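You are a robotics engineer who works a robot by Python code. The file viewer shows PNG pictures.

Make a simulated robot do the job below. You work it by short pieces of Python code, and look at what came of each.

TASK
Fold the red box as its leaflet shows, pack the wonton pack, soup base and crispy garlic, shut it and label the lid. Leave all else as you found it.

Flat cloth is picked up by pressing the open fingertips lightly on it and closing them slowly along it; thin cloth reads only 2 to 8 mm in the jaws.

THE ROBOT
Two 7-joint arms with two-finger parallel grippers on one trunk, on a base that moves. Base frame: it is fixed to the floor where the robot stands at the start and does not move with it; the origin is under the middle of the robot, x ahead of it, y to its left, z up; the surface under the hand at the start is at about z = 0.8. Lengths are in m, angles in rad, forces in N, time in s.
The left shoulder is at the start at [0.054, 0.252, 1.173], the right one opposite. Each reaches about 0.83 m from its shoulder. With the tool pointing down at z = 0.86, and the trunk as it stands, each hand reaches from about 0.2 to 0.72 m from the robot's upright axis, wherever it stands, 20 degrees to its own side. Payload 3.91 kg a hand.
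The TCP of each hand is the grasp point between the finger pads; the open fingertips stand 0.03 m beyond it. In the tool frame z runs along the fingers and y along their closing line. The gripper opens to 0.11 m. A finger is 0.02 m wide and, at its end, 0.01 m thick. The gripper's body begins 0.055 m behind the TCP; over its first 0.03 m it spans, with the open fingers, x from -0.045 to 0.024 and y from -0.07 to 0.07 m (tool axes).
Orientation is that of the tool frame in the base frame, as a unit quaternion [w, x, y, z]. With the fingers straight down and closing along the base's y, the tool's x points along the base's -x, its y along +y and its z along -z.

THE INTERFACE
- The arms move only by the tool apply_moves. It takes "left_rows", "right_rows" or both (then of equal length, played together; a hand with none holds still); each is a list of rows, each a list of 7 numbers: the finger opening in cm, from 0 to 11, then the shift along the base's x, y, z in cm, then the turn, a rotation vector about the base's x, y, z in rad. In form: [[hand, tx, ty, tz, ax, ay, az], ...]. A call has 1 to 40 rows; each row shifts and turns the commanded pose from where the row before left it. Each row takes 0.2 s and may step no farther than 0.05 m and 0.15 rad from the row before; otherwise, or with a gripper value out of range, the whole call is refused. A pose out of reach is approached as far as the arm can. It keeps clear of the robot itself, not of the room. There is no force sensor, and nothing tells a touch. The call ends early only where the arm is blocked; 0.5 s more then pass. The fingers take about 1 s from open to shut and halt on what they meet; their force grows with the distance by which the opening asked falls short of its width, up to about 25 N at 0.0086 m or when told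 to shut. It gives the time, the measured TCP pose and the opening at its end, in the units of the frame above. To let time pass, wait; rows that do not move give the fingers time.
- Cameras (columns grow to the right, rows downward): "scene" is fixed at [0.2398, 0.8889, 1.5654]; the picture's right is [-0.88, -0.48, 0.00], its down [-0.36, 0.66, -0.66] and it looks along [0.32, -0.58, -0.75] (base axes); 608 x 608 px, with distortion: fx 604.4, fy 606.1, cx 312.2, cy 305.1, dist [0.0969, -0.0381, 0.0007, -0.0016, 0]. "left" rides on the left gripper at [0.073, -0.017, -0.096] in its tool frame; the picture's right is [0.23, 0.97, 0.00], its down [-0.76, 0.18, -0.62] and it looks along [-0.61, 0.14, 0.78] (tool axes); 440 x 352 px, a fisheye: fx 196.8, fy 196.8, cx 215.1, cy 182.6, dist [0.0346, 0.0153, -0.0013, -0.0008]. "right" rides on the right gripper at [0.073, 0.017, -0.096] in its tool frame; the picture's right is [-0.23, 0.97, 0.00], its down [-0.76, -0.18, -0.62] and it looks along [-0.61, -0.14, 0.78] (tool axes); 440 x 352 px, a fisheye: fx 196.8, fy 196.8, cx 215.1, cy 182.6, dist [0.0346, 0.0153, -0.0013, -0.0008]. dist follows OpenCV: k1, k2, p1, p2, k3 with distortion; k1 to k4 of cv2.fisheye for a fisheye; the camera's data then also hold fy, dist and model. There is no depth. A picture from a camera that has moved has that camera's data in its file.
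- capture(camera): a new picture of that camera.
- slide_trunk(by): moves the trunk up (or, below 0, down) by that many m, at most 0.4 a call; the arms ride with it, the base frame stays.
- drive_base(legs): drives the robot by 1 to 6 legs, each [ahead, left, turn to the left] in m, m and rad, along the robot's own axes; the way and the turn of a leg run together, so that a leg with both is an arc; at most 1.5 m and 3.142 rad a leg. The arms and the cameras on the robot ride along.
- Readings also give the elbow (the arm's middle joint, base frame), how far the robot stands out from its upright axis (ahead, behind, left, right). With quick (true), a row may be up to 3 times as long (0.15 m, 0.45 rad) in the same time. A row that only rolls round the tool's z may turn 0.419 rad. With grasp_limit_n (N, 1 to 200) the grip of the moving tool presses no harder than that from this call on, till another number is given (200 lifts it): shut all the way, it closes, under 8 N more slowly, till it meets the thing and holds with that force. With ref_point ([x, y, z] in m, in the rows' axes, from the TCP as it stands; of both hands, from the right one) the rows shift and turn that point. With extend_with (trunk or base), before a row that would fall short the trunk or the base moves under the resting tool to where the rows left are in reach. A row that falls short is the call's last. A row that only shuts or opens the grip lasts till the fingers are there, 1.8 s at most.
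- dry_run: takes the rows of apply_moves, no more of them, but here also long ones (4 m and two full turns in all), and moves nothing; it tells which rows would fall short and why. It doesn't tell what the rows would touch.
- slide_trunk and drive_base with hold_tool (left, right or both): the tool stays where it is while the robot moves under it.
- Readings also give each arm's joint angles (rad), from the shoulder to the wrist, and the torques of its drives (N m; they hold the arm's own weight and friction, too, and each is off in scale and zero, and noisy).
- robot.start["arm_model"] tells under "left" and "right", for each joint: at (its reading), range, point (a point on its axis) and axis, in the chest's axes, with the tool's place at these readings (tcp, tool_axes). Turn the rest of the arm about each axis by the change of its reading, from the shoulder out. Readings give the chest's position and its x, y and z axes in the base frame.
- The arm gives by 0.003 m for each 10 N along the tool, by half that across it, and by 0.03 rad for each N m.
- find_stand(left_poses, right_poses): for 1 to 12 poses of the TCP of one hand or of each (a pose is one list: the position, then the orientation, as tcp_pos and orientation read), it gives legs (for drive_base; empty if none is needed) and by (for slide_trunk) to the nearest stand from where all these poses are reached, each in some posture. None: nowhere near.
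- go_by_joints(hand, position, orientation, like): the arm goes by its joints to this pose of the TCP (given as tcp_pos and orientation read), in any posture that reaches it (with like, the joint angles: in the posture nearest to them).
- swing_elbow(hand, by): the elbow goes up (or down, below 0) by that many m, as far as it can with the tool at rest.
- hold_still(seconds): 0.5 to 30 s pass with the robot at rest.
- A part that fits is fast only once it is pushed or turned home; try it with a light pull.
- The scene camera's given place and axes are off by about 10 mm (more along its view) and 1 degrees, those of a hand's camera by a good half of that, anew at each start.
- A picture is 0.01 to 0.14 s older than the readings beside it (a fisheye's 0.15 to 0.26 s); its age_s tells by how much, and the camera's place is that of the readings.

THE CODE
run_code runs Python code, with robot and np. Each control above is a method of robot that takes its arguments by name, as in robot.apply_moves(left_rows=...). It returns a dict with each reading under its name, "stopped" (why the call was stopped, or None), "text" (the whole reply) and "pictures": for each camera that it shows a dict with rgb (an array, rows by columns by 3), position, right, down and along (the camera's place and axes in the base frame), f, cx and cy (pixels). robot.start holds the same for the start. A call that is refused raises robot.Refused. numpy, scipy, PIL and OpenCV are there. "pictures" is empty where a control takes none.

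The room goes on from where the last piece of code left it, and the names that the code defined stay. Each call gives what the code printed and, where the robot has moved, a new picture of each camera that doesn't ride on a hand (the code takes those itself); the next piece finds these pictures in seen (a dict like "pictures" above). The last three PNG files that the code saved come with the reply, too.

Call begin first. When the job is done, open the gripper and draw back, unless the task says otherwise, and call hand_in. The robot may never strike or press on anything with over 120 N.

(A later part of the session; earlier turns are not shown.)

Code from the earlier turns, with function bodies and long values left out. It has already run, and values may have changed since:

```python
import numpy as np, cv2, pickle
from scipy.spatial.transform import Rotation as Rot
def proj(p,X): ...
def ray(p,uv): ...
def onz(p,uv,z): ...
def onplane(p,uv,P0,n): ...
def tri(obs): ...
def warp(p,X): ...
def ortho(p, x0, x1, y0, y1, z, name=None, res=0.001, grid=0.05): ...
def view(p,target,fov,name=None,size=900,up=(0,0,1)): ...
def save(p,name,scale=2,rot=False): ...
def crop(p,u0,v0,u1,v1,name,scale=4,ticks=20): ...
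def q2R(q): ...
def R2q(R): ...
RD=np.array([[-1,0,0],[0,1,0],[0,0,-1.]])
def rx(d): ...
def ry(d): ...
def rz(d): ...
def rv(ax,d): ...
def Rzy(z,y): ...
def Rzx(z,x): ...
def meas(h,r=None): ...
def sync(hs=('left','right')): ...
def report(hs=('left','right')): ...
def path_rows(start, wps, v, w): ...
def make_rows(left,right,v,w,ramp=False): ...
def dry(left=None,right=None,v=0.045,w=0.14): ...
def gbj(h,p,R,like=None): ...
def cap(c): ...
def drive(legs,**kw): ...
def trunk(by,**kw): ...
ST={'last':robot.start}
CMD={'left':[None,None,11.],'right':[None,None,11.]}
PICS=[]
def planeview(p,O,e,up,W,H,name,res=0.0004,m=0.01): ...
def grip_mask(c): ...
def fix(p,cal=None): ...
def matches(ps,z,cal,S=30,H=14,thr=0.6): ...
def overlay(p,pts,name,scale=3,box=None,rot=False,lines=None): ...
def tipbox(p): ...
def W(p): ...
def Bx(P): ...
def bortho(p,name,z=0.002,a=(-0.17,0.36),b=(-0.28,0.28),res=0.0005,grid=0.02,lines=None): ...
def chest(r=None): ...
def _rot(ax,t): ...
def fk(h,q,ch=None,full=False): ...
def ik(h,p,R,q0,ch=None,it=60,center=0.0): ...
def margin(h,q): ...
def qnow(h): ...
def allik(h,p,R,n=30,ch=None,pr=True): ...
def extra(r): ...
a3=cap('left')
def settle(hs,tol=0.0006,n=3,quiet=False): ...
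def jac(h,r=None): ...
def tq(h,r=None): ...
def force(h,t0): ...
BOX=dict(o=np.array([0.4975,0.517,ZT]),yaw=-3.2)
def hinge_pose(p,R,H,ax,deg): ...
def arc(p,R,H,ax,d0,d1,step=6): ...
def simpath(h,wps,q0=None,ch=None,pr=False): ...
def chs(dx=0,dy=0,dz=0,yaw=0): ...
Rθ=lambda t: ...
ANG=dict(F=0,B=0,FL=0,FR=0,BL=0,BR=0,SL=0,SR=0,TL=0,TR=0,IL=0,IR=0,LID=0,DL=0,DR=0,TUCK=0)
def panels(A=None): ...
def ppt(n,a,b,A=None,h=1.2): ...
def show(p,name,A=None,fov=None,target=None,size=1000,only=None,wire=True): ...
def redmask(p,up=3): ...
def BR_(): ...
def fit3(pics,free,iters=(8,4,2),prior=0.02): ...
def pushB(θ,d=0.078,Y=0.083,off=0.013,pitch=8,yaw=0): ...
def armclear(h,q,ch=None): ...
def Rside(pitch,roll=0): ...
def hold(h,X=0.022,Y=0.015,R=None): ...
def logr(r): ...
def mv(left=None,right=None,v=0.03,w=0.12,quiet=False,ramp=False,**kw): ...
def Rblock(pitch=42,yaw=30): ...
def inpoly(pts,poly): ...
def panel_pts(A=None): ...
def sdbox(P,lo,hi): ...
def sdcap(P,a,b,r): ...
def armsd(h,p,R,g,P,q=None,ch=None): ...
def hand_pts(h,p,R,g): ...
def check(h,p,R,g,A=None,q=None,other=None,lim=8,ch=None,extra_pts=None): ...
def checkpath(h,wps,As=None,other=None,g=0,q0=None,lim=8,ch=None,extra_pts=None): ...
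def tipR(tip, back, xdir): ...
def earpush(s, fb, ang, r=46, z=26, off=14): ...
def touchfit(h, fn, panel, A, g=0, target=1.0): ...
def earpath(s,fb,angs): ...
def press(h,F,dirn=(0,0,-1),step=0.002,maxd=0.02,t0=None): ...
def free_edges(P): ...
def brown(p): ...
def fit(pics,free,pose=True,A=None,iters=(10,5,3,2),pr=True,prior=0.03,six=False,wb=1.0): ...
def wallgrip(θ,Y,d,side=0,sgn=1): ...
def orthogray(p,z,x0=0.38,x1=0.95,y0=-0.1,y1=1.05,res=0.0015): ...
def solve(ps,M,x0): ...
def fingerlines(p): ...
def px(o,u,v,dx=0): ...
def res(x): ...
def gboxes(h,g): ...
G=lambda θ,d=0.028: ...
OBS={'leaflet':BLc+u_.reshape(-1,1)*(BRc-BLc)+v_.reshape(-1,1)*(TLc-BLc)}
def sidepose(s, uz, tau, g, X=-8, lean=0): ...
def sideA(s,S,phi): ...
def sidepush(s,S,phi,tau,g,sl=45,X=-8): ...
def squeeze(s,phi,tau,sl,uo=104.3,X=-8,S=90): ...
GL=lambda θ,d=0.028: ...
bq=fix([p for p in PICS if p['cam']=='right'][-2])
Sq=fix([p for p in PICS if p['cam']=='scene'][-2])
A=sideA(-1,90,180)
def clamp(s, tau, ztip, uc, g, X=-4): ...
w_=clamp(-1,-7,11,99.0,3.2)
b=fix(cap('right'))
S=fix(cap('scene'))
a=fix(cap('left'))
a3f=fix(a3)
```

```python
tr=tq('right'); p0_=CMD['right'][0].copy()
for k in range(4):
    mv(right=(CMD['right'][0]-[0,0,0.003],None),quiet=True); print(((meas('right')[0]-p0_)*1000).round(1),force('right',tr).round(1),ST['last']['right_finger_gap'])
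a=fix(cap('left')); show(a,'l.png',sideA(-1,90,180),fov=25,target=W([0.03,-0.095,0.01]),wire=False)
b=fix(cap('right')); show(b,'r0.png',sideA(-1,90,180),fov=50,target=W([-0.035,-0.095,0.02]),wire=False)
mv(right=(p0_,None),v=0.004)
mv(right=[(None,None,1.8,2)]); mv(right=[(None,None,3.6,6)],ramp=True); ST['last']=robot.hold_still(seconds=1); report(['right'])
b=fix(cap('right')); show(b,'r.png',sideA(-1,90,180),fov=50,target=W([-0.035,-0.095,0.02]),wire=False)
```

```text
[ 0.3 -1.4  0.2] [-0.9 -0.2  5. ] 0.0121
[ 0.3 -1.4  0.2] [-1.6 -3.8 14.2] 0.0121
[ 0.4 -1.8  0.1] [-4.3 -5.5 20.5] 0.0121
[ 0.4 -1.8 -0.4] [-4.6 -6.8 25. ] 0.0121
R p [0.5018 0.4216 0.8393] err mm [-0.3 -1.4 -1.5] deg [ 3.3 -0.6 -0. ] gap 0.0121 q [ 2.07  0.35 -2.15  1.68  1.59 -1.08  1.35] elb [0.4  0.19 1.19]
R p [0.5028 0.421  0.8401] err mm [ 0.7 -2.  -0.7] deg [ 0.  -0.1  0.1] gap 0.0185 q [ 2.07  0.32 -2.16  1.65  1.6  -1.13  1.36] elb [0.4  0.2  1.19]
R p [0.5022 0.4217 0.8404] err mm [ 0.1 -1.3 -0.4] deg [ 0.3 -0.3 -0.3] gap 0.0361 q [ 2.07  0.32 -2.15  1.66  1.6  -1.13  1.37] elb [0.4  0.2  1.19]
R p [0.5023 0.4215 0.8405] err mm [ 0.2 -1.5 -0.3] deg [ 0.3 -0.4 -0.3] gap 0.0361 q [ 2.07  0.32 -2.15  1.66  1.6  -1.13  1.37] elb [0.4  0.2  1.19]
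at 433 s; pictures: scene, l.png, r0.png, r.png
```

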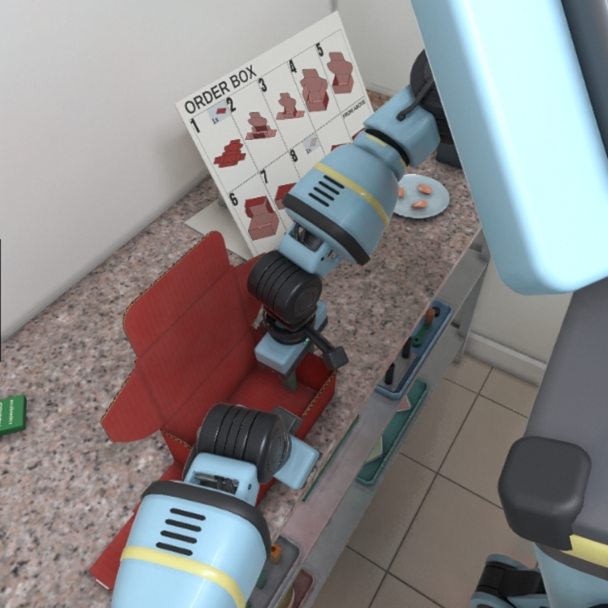

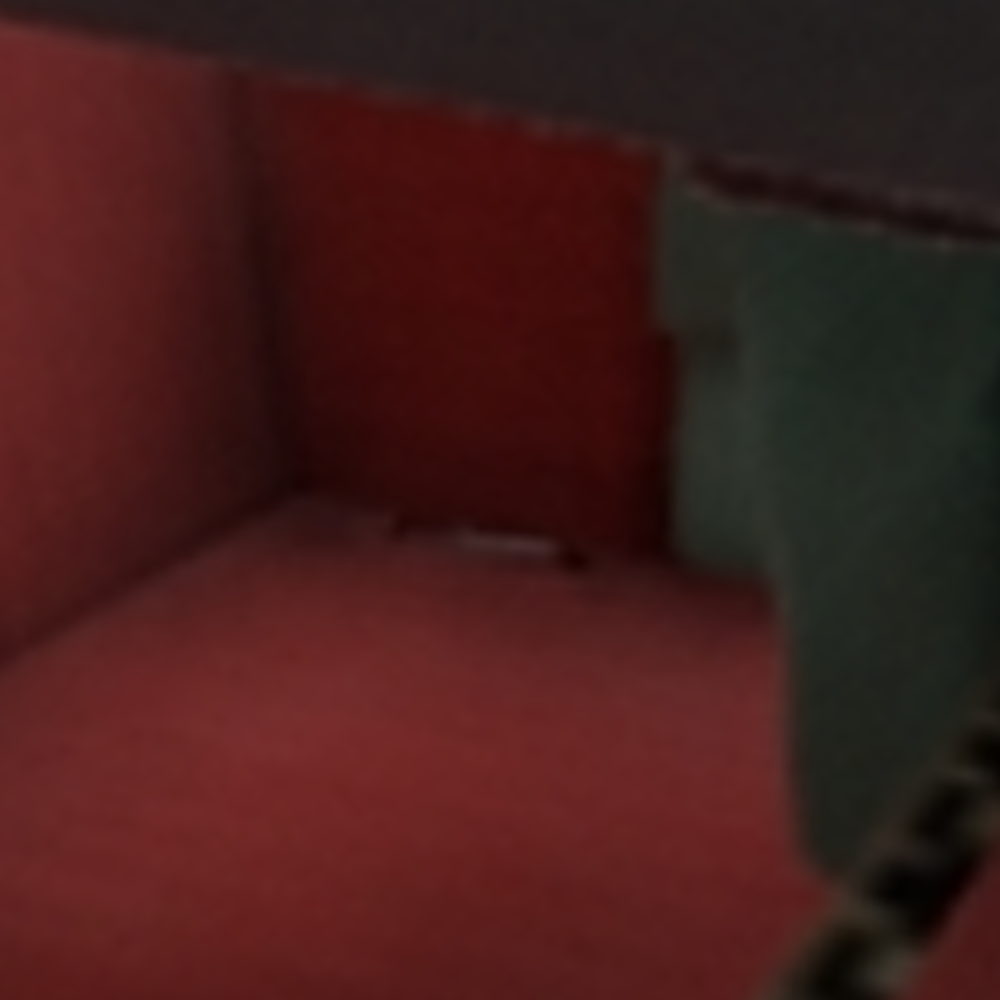

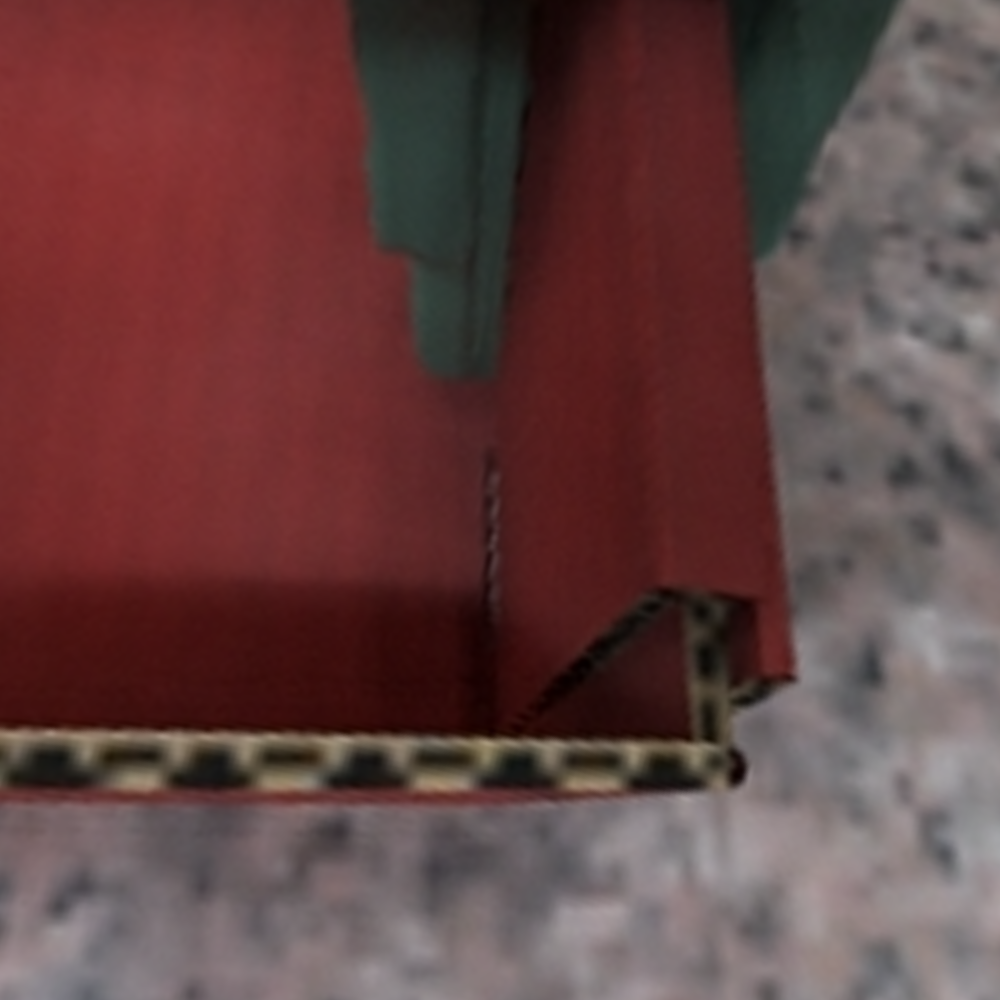

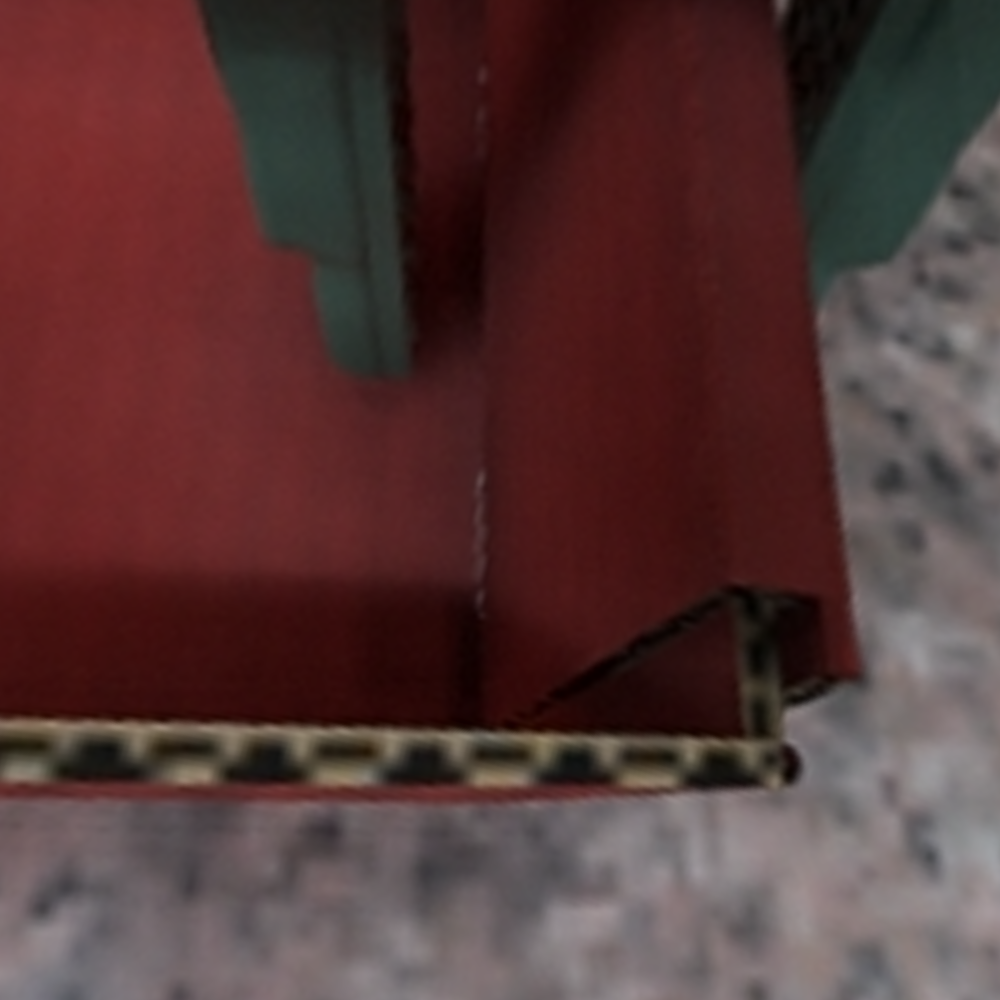

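```python
ANG.update(sideA(-1,90,180))
p,R=CMD['right'][0],CMD['right'][1]
mv(right=(p+BR_()@[0,0.005,0.095],R),v=0.015)
def toppose(s,z,X=0,tau=-12): 
    p,R,g=sidepose(s,(96-5,z),tau,0,X); return p,R,0
w_=toppose(-1,88); print(check('right',*w_,other=('left',*GL(86),0)))
mv(right=toppose(-1,100)); mv(right=w_,v=0.005); settle('right')
b=fix(cap('right')); save(b,'r0.png',2.5,rot=True)
tr=tq('right')
for k in range(10):
    mv(right=(CMD['right'][0]-[0,0,0.0025],None),quiet=True); f=force('right',tr); print((Bx(meas('right')[0])*1000).round(1),f.round(1))
    if f[2]>24: break
b=fix(cap('right')); save(b,'r.png',2.5,rot=True)
for k in range(4):
    mv(right=(CMD['right'][0]+[0,0,0.004],None),quiet=True); f=force('right',tr); print((Bx(meas('right')[0])*1000).round(1),f.round(1))
```

```text
R p [0.503  0.4285 0.9354] err mm [ 0.6  0.5 -0.4] deg [ 0.3 -0.4 -0.3] gap 0.0361 q [ 2.22  0.36 -2.06  1.73  1.73 -1.26  1.34] elb [0.39 0.19 1.24]
[]
R p [0.508  0.4319 0.9287] err mm [ 1.3 -0.7 -1.7] deg [ 0.3 -0.2 -0.3] gap 0.0001 q [ 2.21  0.29 -2.08  1.67  1.73 -1.33  1.35] elb [0.4  0.21 1.24]
R p [0.5069 0.4328 0.9179] err mm [ 0.2  0.2 -0.5] deg [ 0.3 -0.1 -0.3] gap 0.0001 q [ 2.18  0.28 -2.1   1.66  1.72 -1.3   1.35] elb [0.4  0.21 1.23]
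R p [0.5069 0.4328 0.9179] err mm [ 0.2  0.2 -0.5] deg [ 0.3 -0.1 -0.3] gap 0.0001 q [ 2.18  0.28 -2.1   1.66  1.72 -1.3   1.35] elb [0.4  0.21 1.23]
[  1.2 -90.7 114.4] [-1.9 -1.5  1.7]
[  0.2 -90.5 112.7] [-0.1 -1.4  0.9]
[  1.1 -90.4 111.2] [-1.9 -2.5  5.1]
[  1.1 -90.3 110.8] [-0.5 -2.7  7.4]
[  1.2 -88.4 109.6] [-1.3 -3.3 11.4]
[  0.9 -88.2 109.6] [-2.2 -3.2 15.3]
[  1.  -88.  109.3] [-3.1 -5.7 18.6]
[  1.2 -88.7 108.3] [-3.3 -4.5 23.7]
[  1.2 -88.5 107.8] [-2.8 -6.5 26.6]
[  1.3 -88.5 107.8] [-1.8 -2.6 16. ]
[  1.3 -88.6 107.9] [-3.3 -3.5 12.8]
[  1.3 -88.8 108.2] [ 0.5 -0.4  2.4]
[ -0.6 -90.7 110.2] [ 0.2 -0.8 -0.7]
at 443 s; pictures: scene, r0.png, r.png
```

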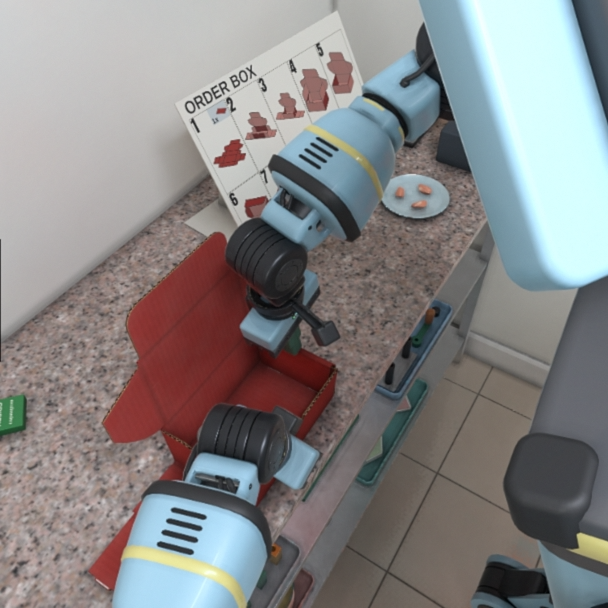

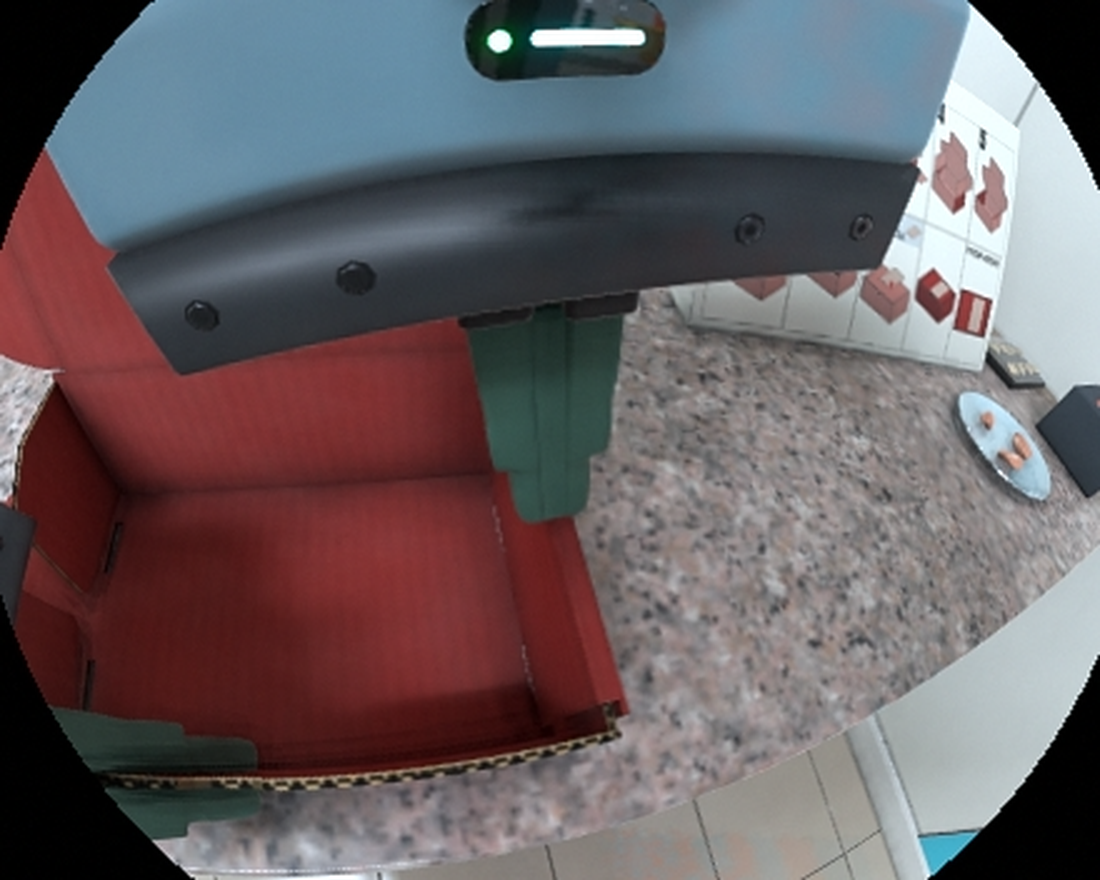

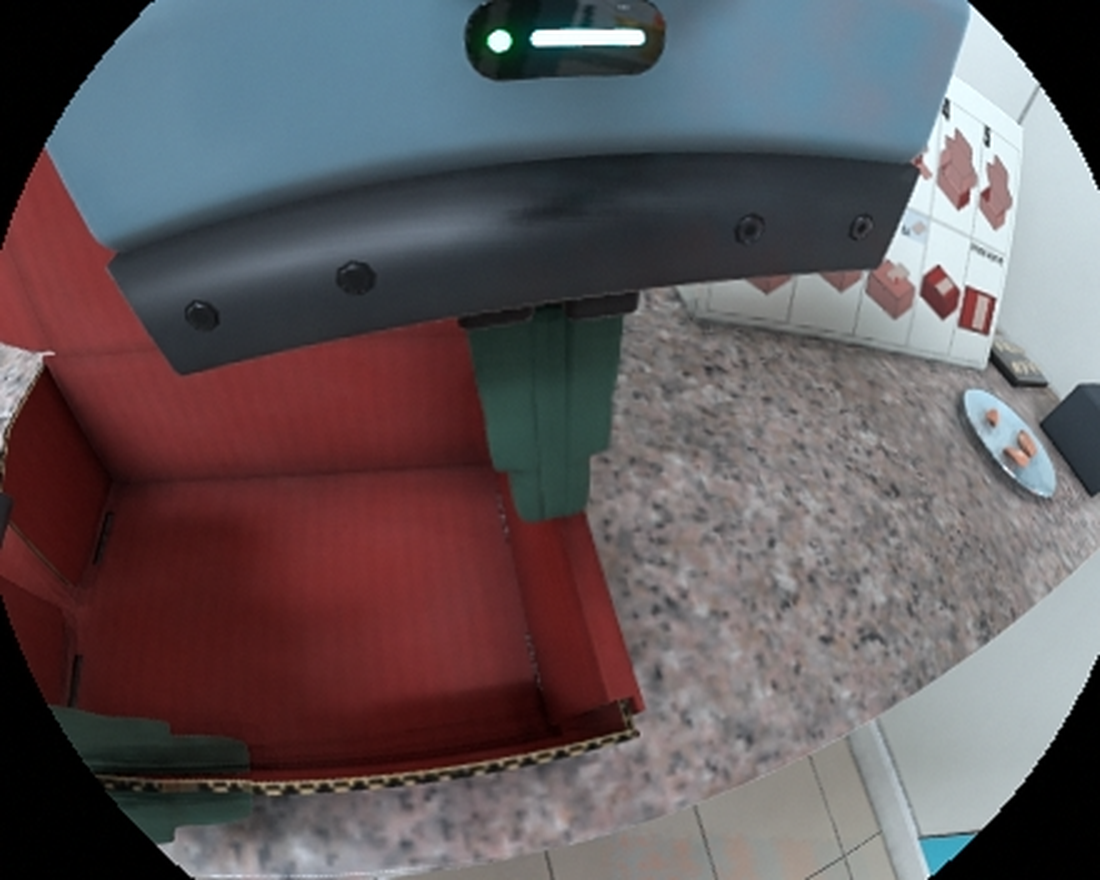

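```python
mv(right=(CMD['right'][0]+[0,0,0.04],None))
mv(right=(W([-0.03,-0.16,0.15]),BR_()@rx(10)@RD,11))
pm,Rm=meas('left'); mv(left=(pm+[0,0,0.0005],None)); mv(left=(None,None,4))
mv(left=[(CMD['left'][0]-0.075*Rm[:,2],None),(W([-0.02,0.17,0.15]),Rzx(BR_()@[0,-0.2,-1],BR_()@[0,1,0]),11)])
a=fix(cap('left')); S=fix(cap('scene')); b=fix(cap('right'))
fit([S,a,b],['F','B','SR','FL','BL'],A=dict(B=86))
show(S,'s.png',fov=22); show(a,'l.png',fov=70,wire=False,target=W([0,0,0.03])); show(b,'r.png',fov=70,target=W([0,-0.06,0.03]));
```

```text
R p [0.5054 0.4338 0.9498] err mm [-1.3  1.2 -2.1] deg [ 0.3 -0.3 -0.3] gap 0.0001 q [ 2.28  0.3  -2.07  1.69  1.78 -1.35  1.35] elb [0.39 0.22 1.25]
R p [0.4711 0.3669 0.9493] err mm [-1.   2.5 -0.7] deg [ 0.1 -0.2 -0.3] gap 0.1098 q [ 2.27  0.76 -2.05  2.01  1.71 -1.06  1.23] elb [0.33 0.07 1.24]
L p [0.4457 0.5543 0.8533] err mm [ 0.1  0.  -0.5] deg [-0.2 -0.5 -0. ] gap 0.0028 q [ 1.49  0.56 -1.47  1.94  1.2  -1.07 -0.31] elb [0.35 0.94 1.04]
L p [0.4453 0.5544 0.8506] err mm [-0.3  0.1 -3.2] deg [ 0.2 -0.2 -0. ] gap 0.0399 q [ 1.49  0.56 -1.48  1.93  1.2  -1.07 -0.31] elb [0.35 0.94 1.04]
L p [0.503  0.6937 0.9488] err mm [-1.2  0.7 -1.2] deg [-0.3  0.2 -0.4] gap 0.1099 q [ 1.74  0.75 -1.41  1.86  1.52 -1.45 -0.54] elb [0.34 1.   1.12]
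box [0.5137 0.5217 0.8   ] -3.53  {'F': 86.0, 'B': 85.8, 'SR': 89.0, 'FL': 91.0, 'BL': 91.7} n [247, 111, 212] [324, 134, 234] med px 0.71
at 449 s; pictures: scene, s.png, l.png, r.png
```

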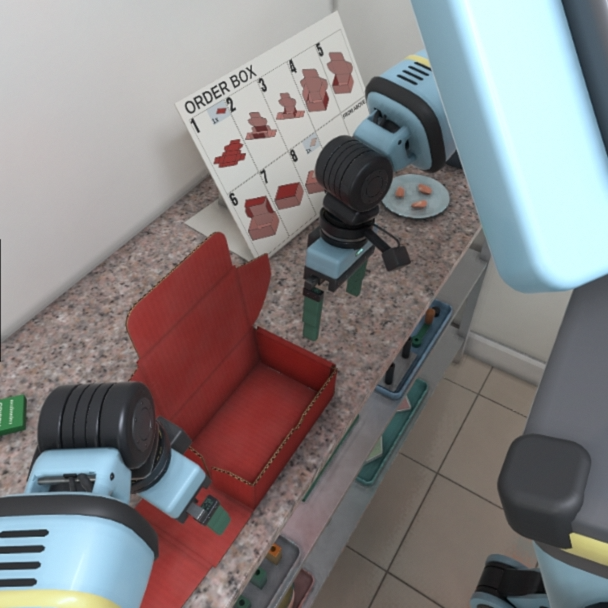

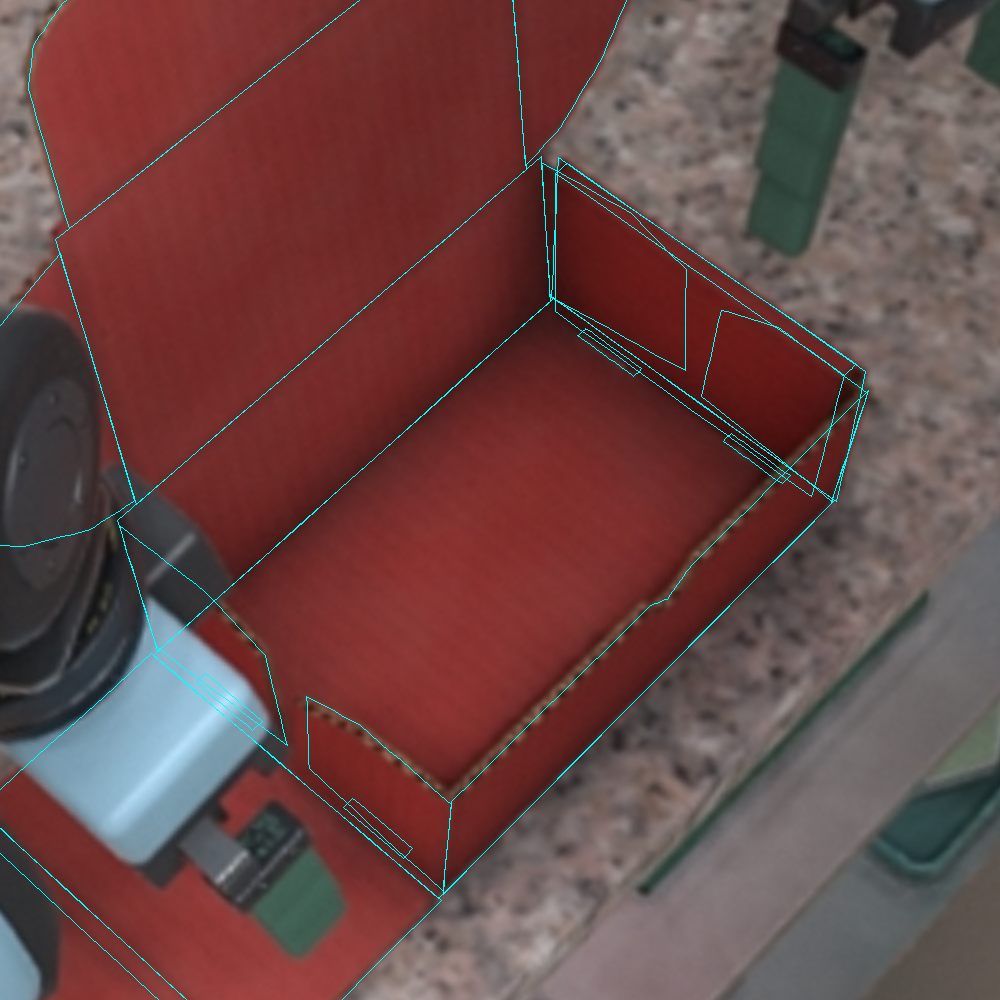

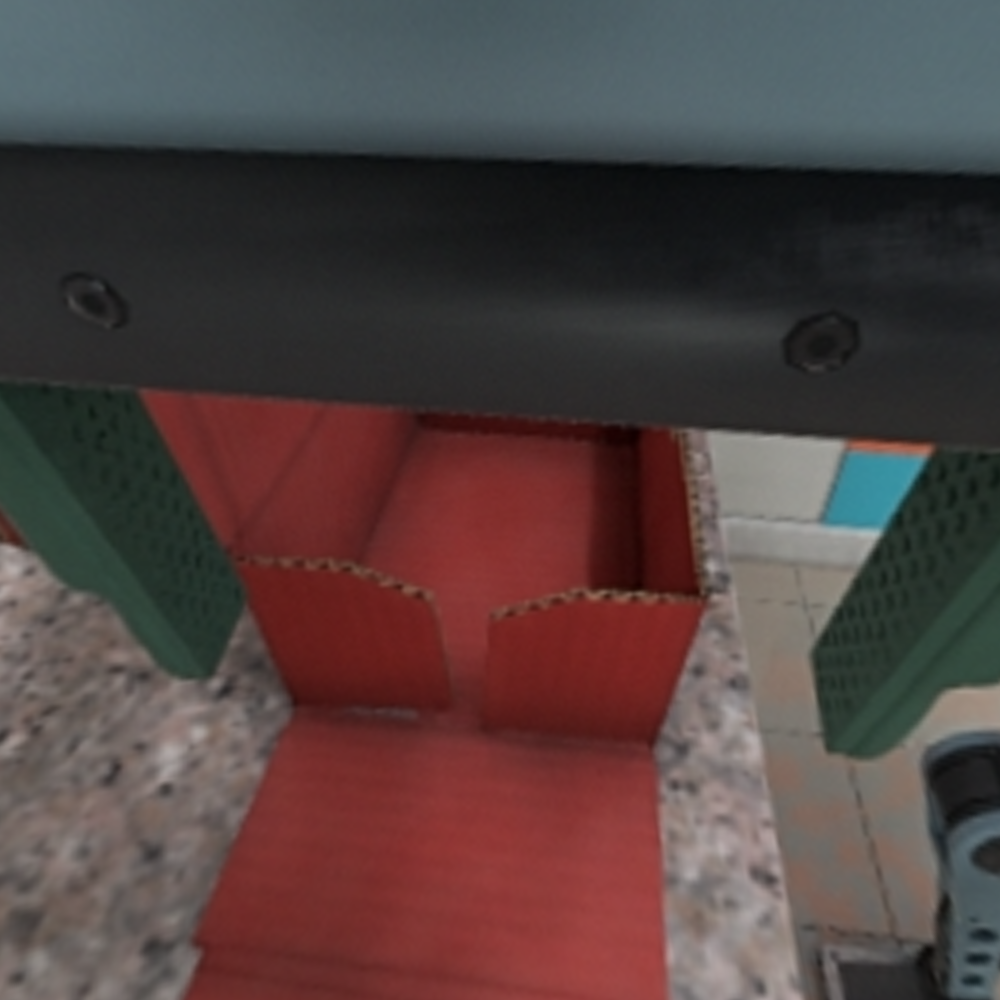

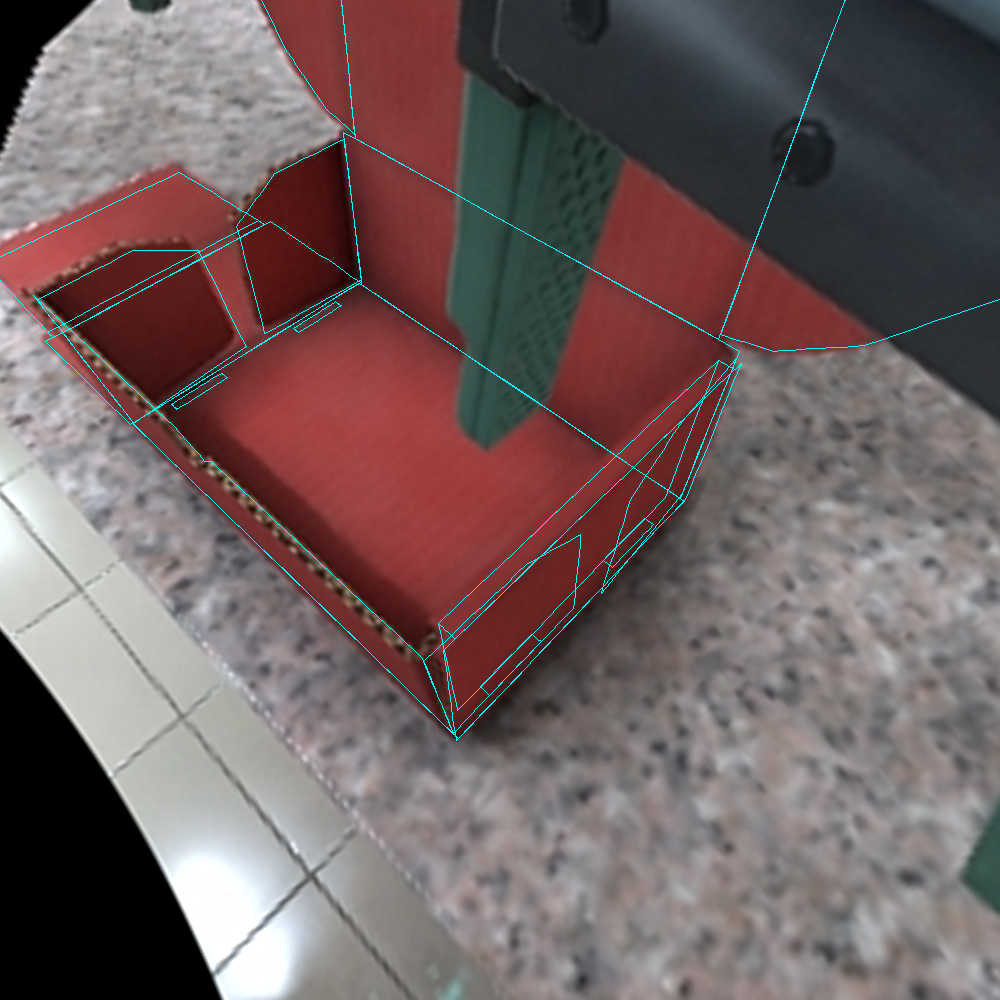

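```python
import inspect
ps=fix(cap('scene')); pl=fix(cap('left')); pr_=fix(cap('right'))
print(BOX,ANG)
save(ps,'s.png',2)
show(pl,'l.png'); show(pr_,'r.png')
report()
```

```text
{'o': array([0.51369007, 0.52174994, 0.8       ]), 'yaw': np.float64(-3.5280359000313313), 'pitch': 0, 'roll': 0} {'F': np.float64(85.96129595821084), 'B': np.float64(85.79152878960137), 'FL': np.float64(90.99497190941908), 'FR': np.float64(88.87502932324787), 'BL': np.float64(91.72448890259699), 'BR': np.float64(85.24194047297382), 'SL': 0, 'SR': np.float64(88.97716106367463), 'TL': 0, 'TR': 90.0, 'IL': 0, 'IR': 90.0, 'LID': np.float64(-0.47068446395235536), 'DL': 0, 'DR': 0, 'TUCK': 0}
L p [0.503  0.6937 0.9488] err mm [-1.2  0.7 -1.2] deg [-0.3  0.2 -0.4] gap 0.1099 q [ 1.74  0.75 -1.41  1.86  1.52 -1.45 -0.54] elb [0.34 1.   1.12]
R p [0.4714 0.3654 0.9488] err mm [-0.7  1.  -1.2] deg [ 0.1 -0.1 -0.3] gap 0.1098 q [ 2.26  0.75 -2.06  2.    1.71 -1.06  1.22] elb [0.33 0.08 1.24]
at 449 s; pictures: s.png, l.png, r.png
```

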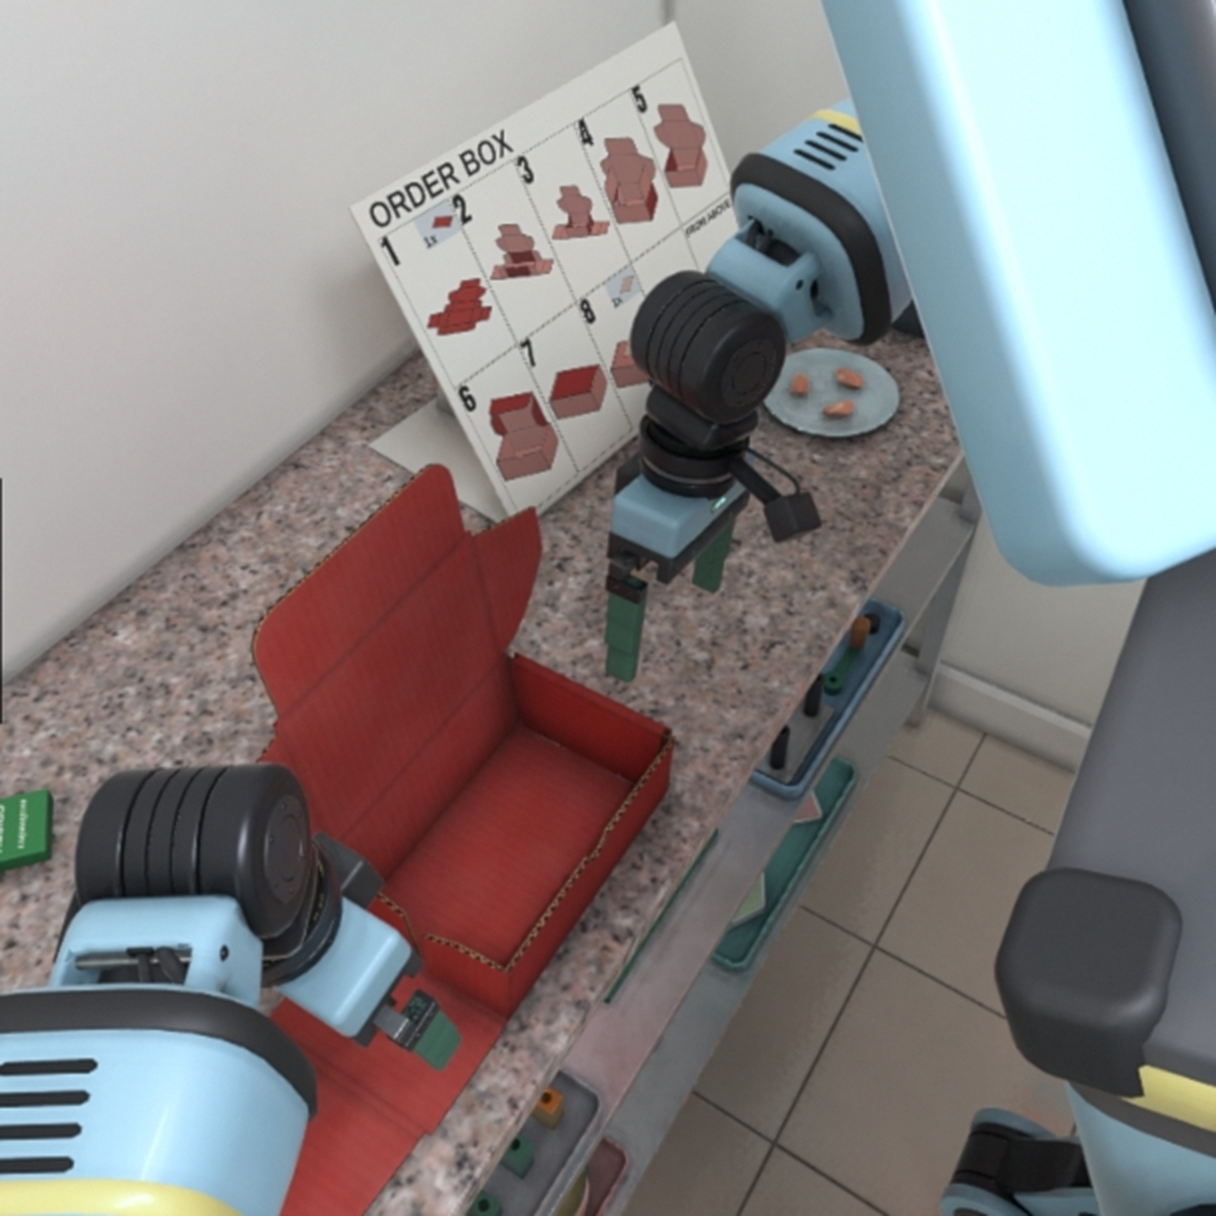

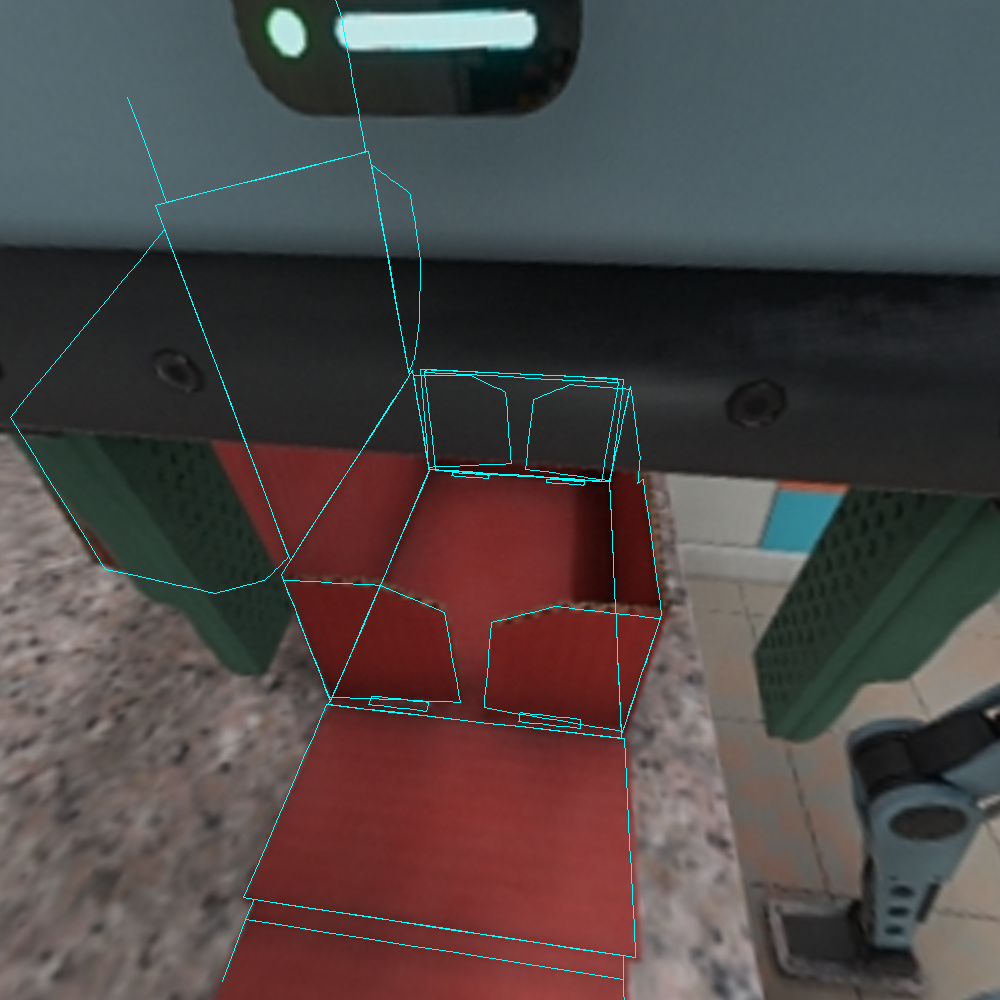

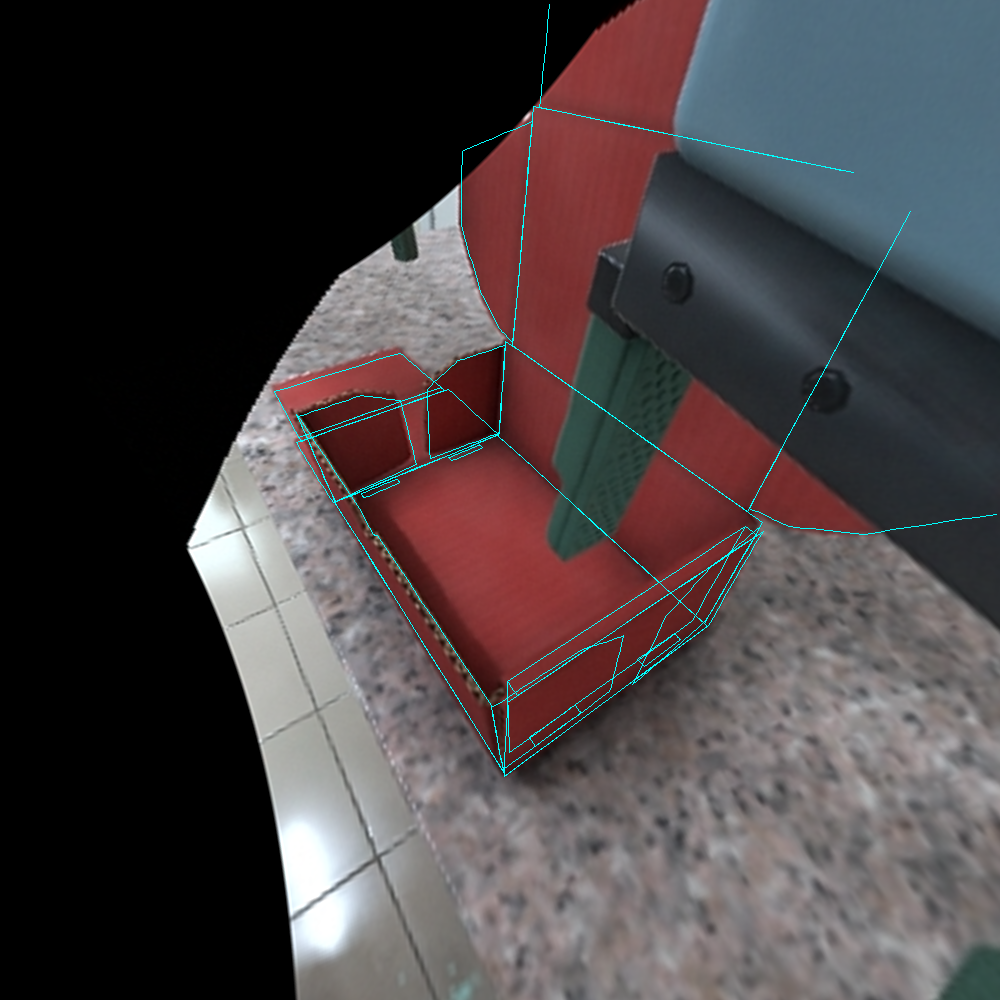

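```python
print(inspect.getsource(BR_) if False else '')
import copy
s=1
Hh=wallgrip(86,-0.015,0.028,28,1); Hp=wallgrip(86,-0.015,0.13,28,1)
print(Hh[0],Hh[1].round(2)); print(CMD['right'][1].round(2))
def interp(a,b,n):
    r=Rot.from_matrix(b[1]@a[1].T).as_rotvec()
    return [(a[0]+(b[0]-a[0])*t,Rot.from_rotvec(r*t).as_matrix()@a[1]) for t in np.linspace(0,1,n+1)[1:]]
cur=(CMD['right'][0],CMD['right'][1])
up=(cur[0]+[0,0,0.03],cur[1])
print('right')
checkpath('right',[up]+interp(up,Hp,5)+interp(Hp,Hh,3),g=4,extra_pts=OBS)
pe=sidepose(s,(232,21),52,0); pe=(pe[0]+BR_()@[0,0.055,0],pe[1],0)
cur=(CMD['left'][0],CMD['left'][1])
print('left',pe[0]); 
mid=(pe[0]+[0,0,0.08],pe[1])
checkpath('left',interp(cur,mid,6)+[pe,sidepose(s,(233,19),52,0,X=-16)],g=0,extra_pts=OBS)
```

```text
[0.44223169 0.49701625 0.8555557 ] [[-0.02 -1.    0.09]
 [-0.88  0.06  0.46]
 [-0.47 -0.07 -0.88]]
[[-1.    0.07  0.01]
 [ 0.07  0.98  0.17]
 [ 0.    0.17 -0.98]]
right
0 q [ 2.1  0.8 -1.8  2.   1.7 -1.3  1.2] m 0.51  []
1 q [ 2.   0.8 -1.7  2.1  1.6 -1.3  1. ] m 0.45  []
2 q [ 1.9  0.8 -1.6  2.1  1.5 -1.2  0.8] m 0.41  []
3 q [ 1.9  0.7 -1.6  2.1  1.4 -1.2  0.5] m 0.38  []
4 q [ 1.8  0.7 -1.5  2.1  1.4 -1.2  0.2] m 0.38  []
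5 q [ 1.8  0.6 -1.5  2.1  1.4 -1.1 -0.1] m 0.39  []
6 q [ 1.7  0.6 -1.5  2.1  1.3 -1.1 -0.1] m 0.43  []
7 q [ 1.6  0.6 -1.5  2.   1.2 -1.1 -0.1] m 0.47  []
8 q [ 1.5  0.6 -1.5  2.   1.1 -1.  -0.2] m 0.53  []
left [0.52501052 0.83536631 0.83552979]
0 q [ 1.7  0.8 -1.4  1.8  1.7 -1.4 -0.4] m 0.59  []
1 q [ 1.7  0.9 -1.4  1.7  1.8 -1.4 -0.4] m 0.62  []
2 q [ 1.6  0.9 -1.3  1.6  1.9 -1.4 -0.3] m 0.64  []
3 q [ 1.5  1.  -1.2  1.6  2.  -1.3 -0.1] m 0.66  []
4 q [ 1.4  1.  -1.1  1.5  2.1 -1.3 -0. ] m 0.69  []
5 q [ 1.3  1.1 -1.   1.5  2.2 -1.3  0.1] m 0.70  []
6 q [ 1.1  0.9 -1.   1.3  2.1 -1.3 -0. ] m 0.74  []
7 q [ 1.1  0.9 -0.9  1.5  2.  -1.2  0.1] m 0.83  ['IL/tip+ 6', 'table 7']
at 449 s; pictures: none, as the robot has not moved
```

```python
cur=(CMD['right'][0],CMD['right'][1]); up=(cur[0]+[0,0,0.03],cur[1])
mv(right=[(up[0],up[1],4),(Hp[0],Hp[1],4)],left=[(mid[0],mid[1],0)],v=0.03,w=0.12)
mv(left=(pe[0]+[0,0,0.02],pe[1],0),v=0.02)
settle(['left','right'])
ps=fix(cap('scene')); pl=fix(cap('left')); pr_=fix(cap('right'))
fit([ps,pl,pr_],['F','B','FL','BL','SL'])
save(ps,'s.png',2)
show(pl,'l.png'); show(pr_,'r.png')
```

```text
L p [0.5244 0.8369 0.9149] err mm [-0.6  1.5 -0.6] deg [-0.   0.  -0.1] gap 0.0000 q [ 1.44  1.09 -1.25  1.48  2.27 -1.21  0.06] elb [0.24 1.07 1.09]
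R p [0.4342 0.4955 0.9574] err mm [-0.9 -2.   0.1] deg [0.1 0.3 0.2] gap 0.0400 q [ 2.15  0.61 -1.94  2.12  1.49 -0.77 -0.  ] elb [0.36 0.12 1.22]
L p [0.525  0.834  0.8515] err mm [-0.  -1.4 -4. ] deg [-0.1  0.  -0.1] gap 0.0000 q [ 1.33  1.02 -1.25  1.37  2.26 -1.17 -0.06] elb [0.25 1.06 1.06]
L p [0.5242 0.8359 0.8572] err mm [-0.8  0.5  1.7] deg [0.1 0.1 0. ] gap 0.0000 q [ 1.34  1.03 -1.25  1.39  2.26 -1.17 -0.05] elb [0.25 1.06 1.07]
R p [0.435  0.4989 0.9576] err mm [-0.1  1.4  0.3] deg [-0.4  0.   0. ] gap 0.0400 q [ 2.15  0.59 -1.94  2.12  1.49 -0.78  0.01] elb [0.36 0.12 1.22]
box [0.5139 0.5213 0.8   ] -3.76  {'F': 86.4, 'B': 85.7, 'FL': 88.0, 'BL': 91.3, 'SL': 1.1} n [297, 389, 173] [381, 65, 222] med px 0.62
at 458 s; pictures: scene, s.png, l.png, r.png
```

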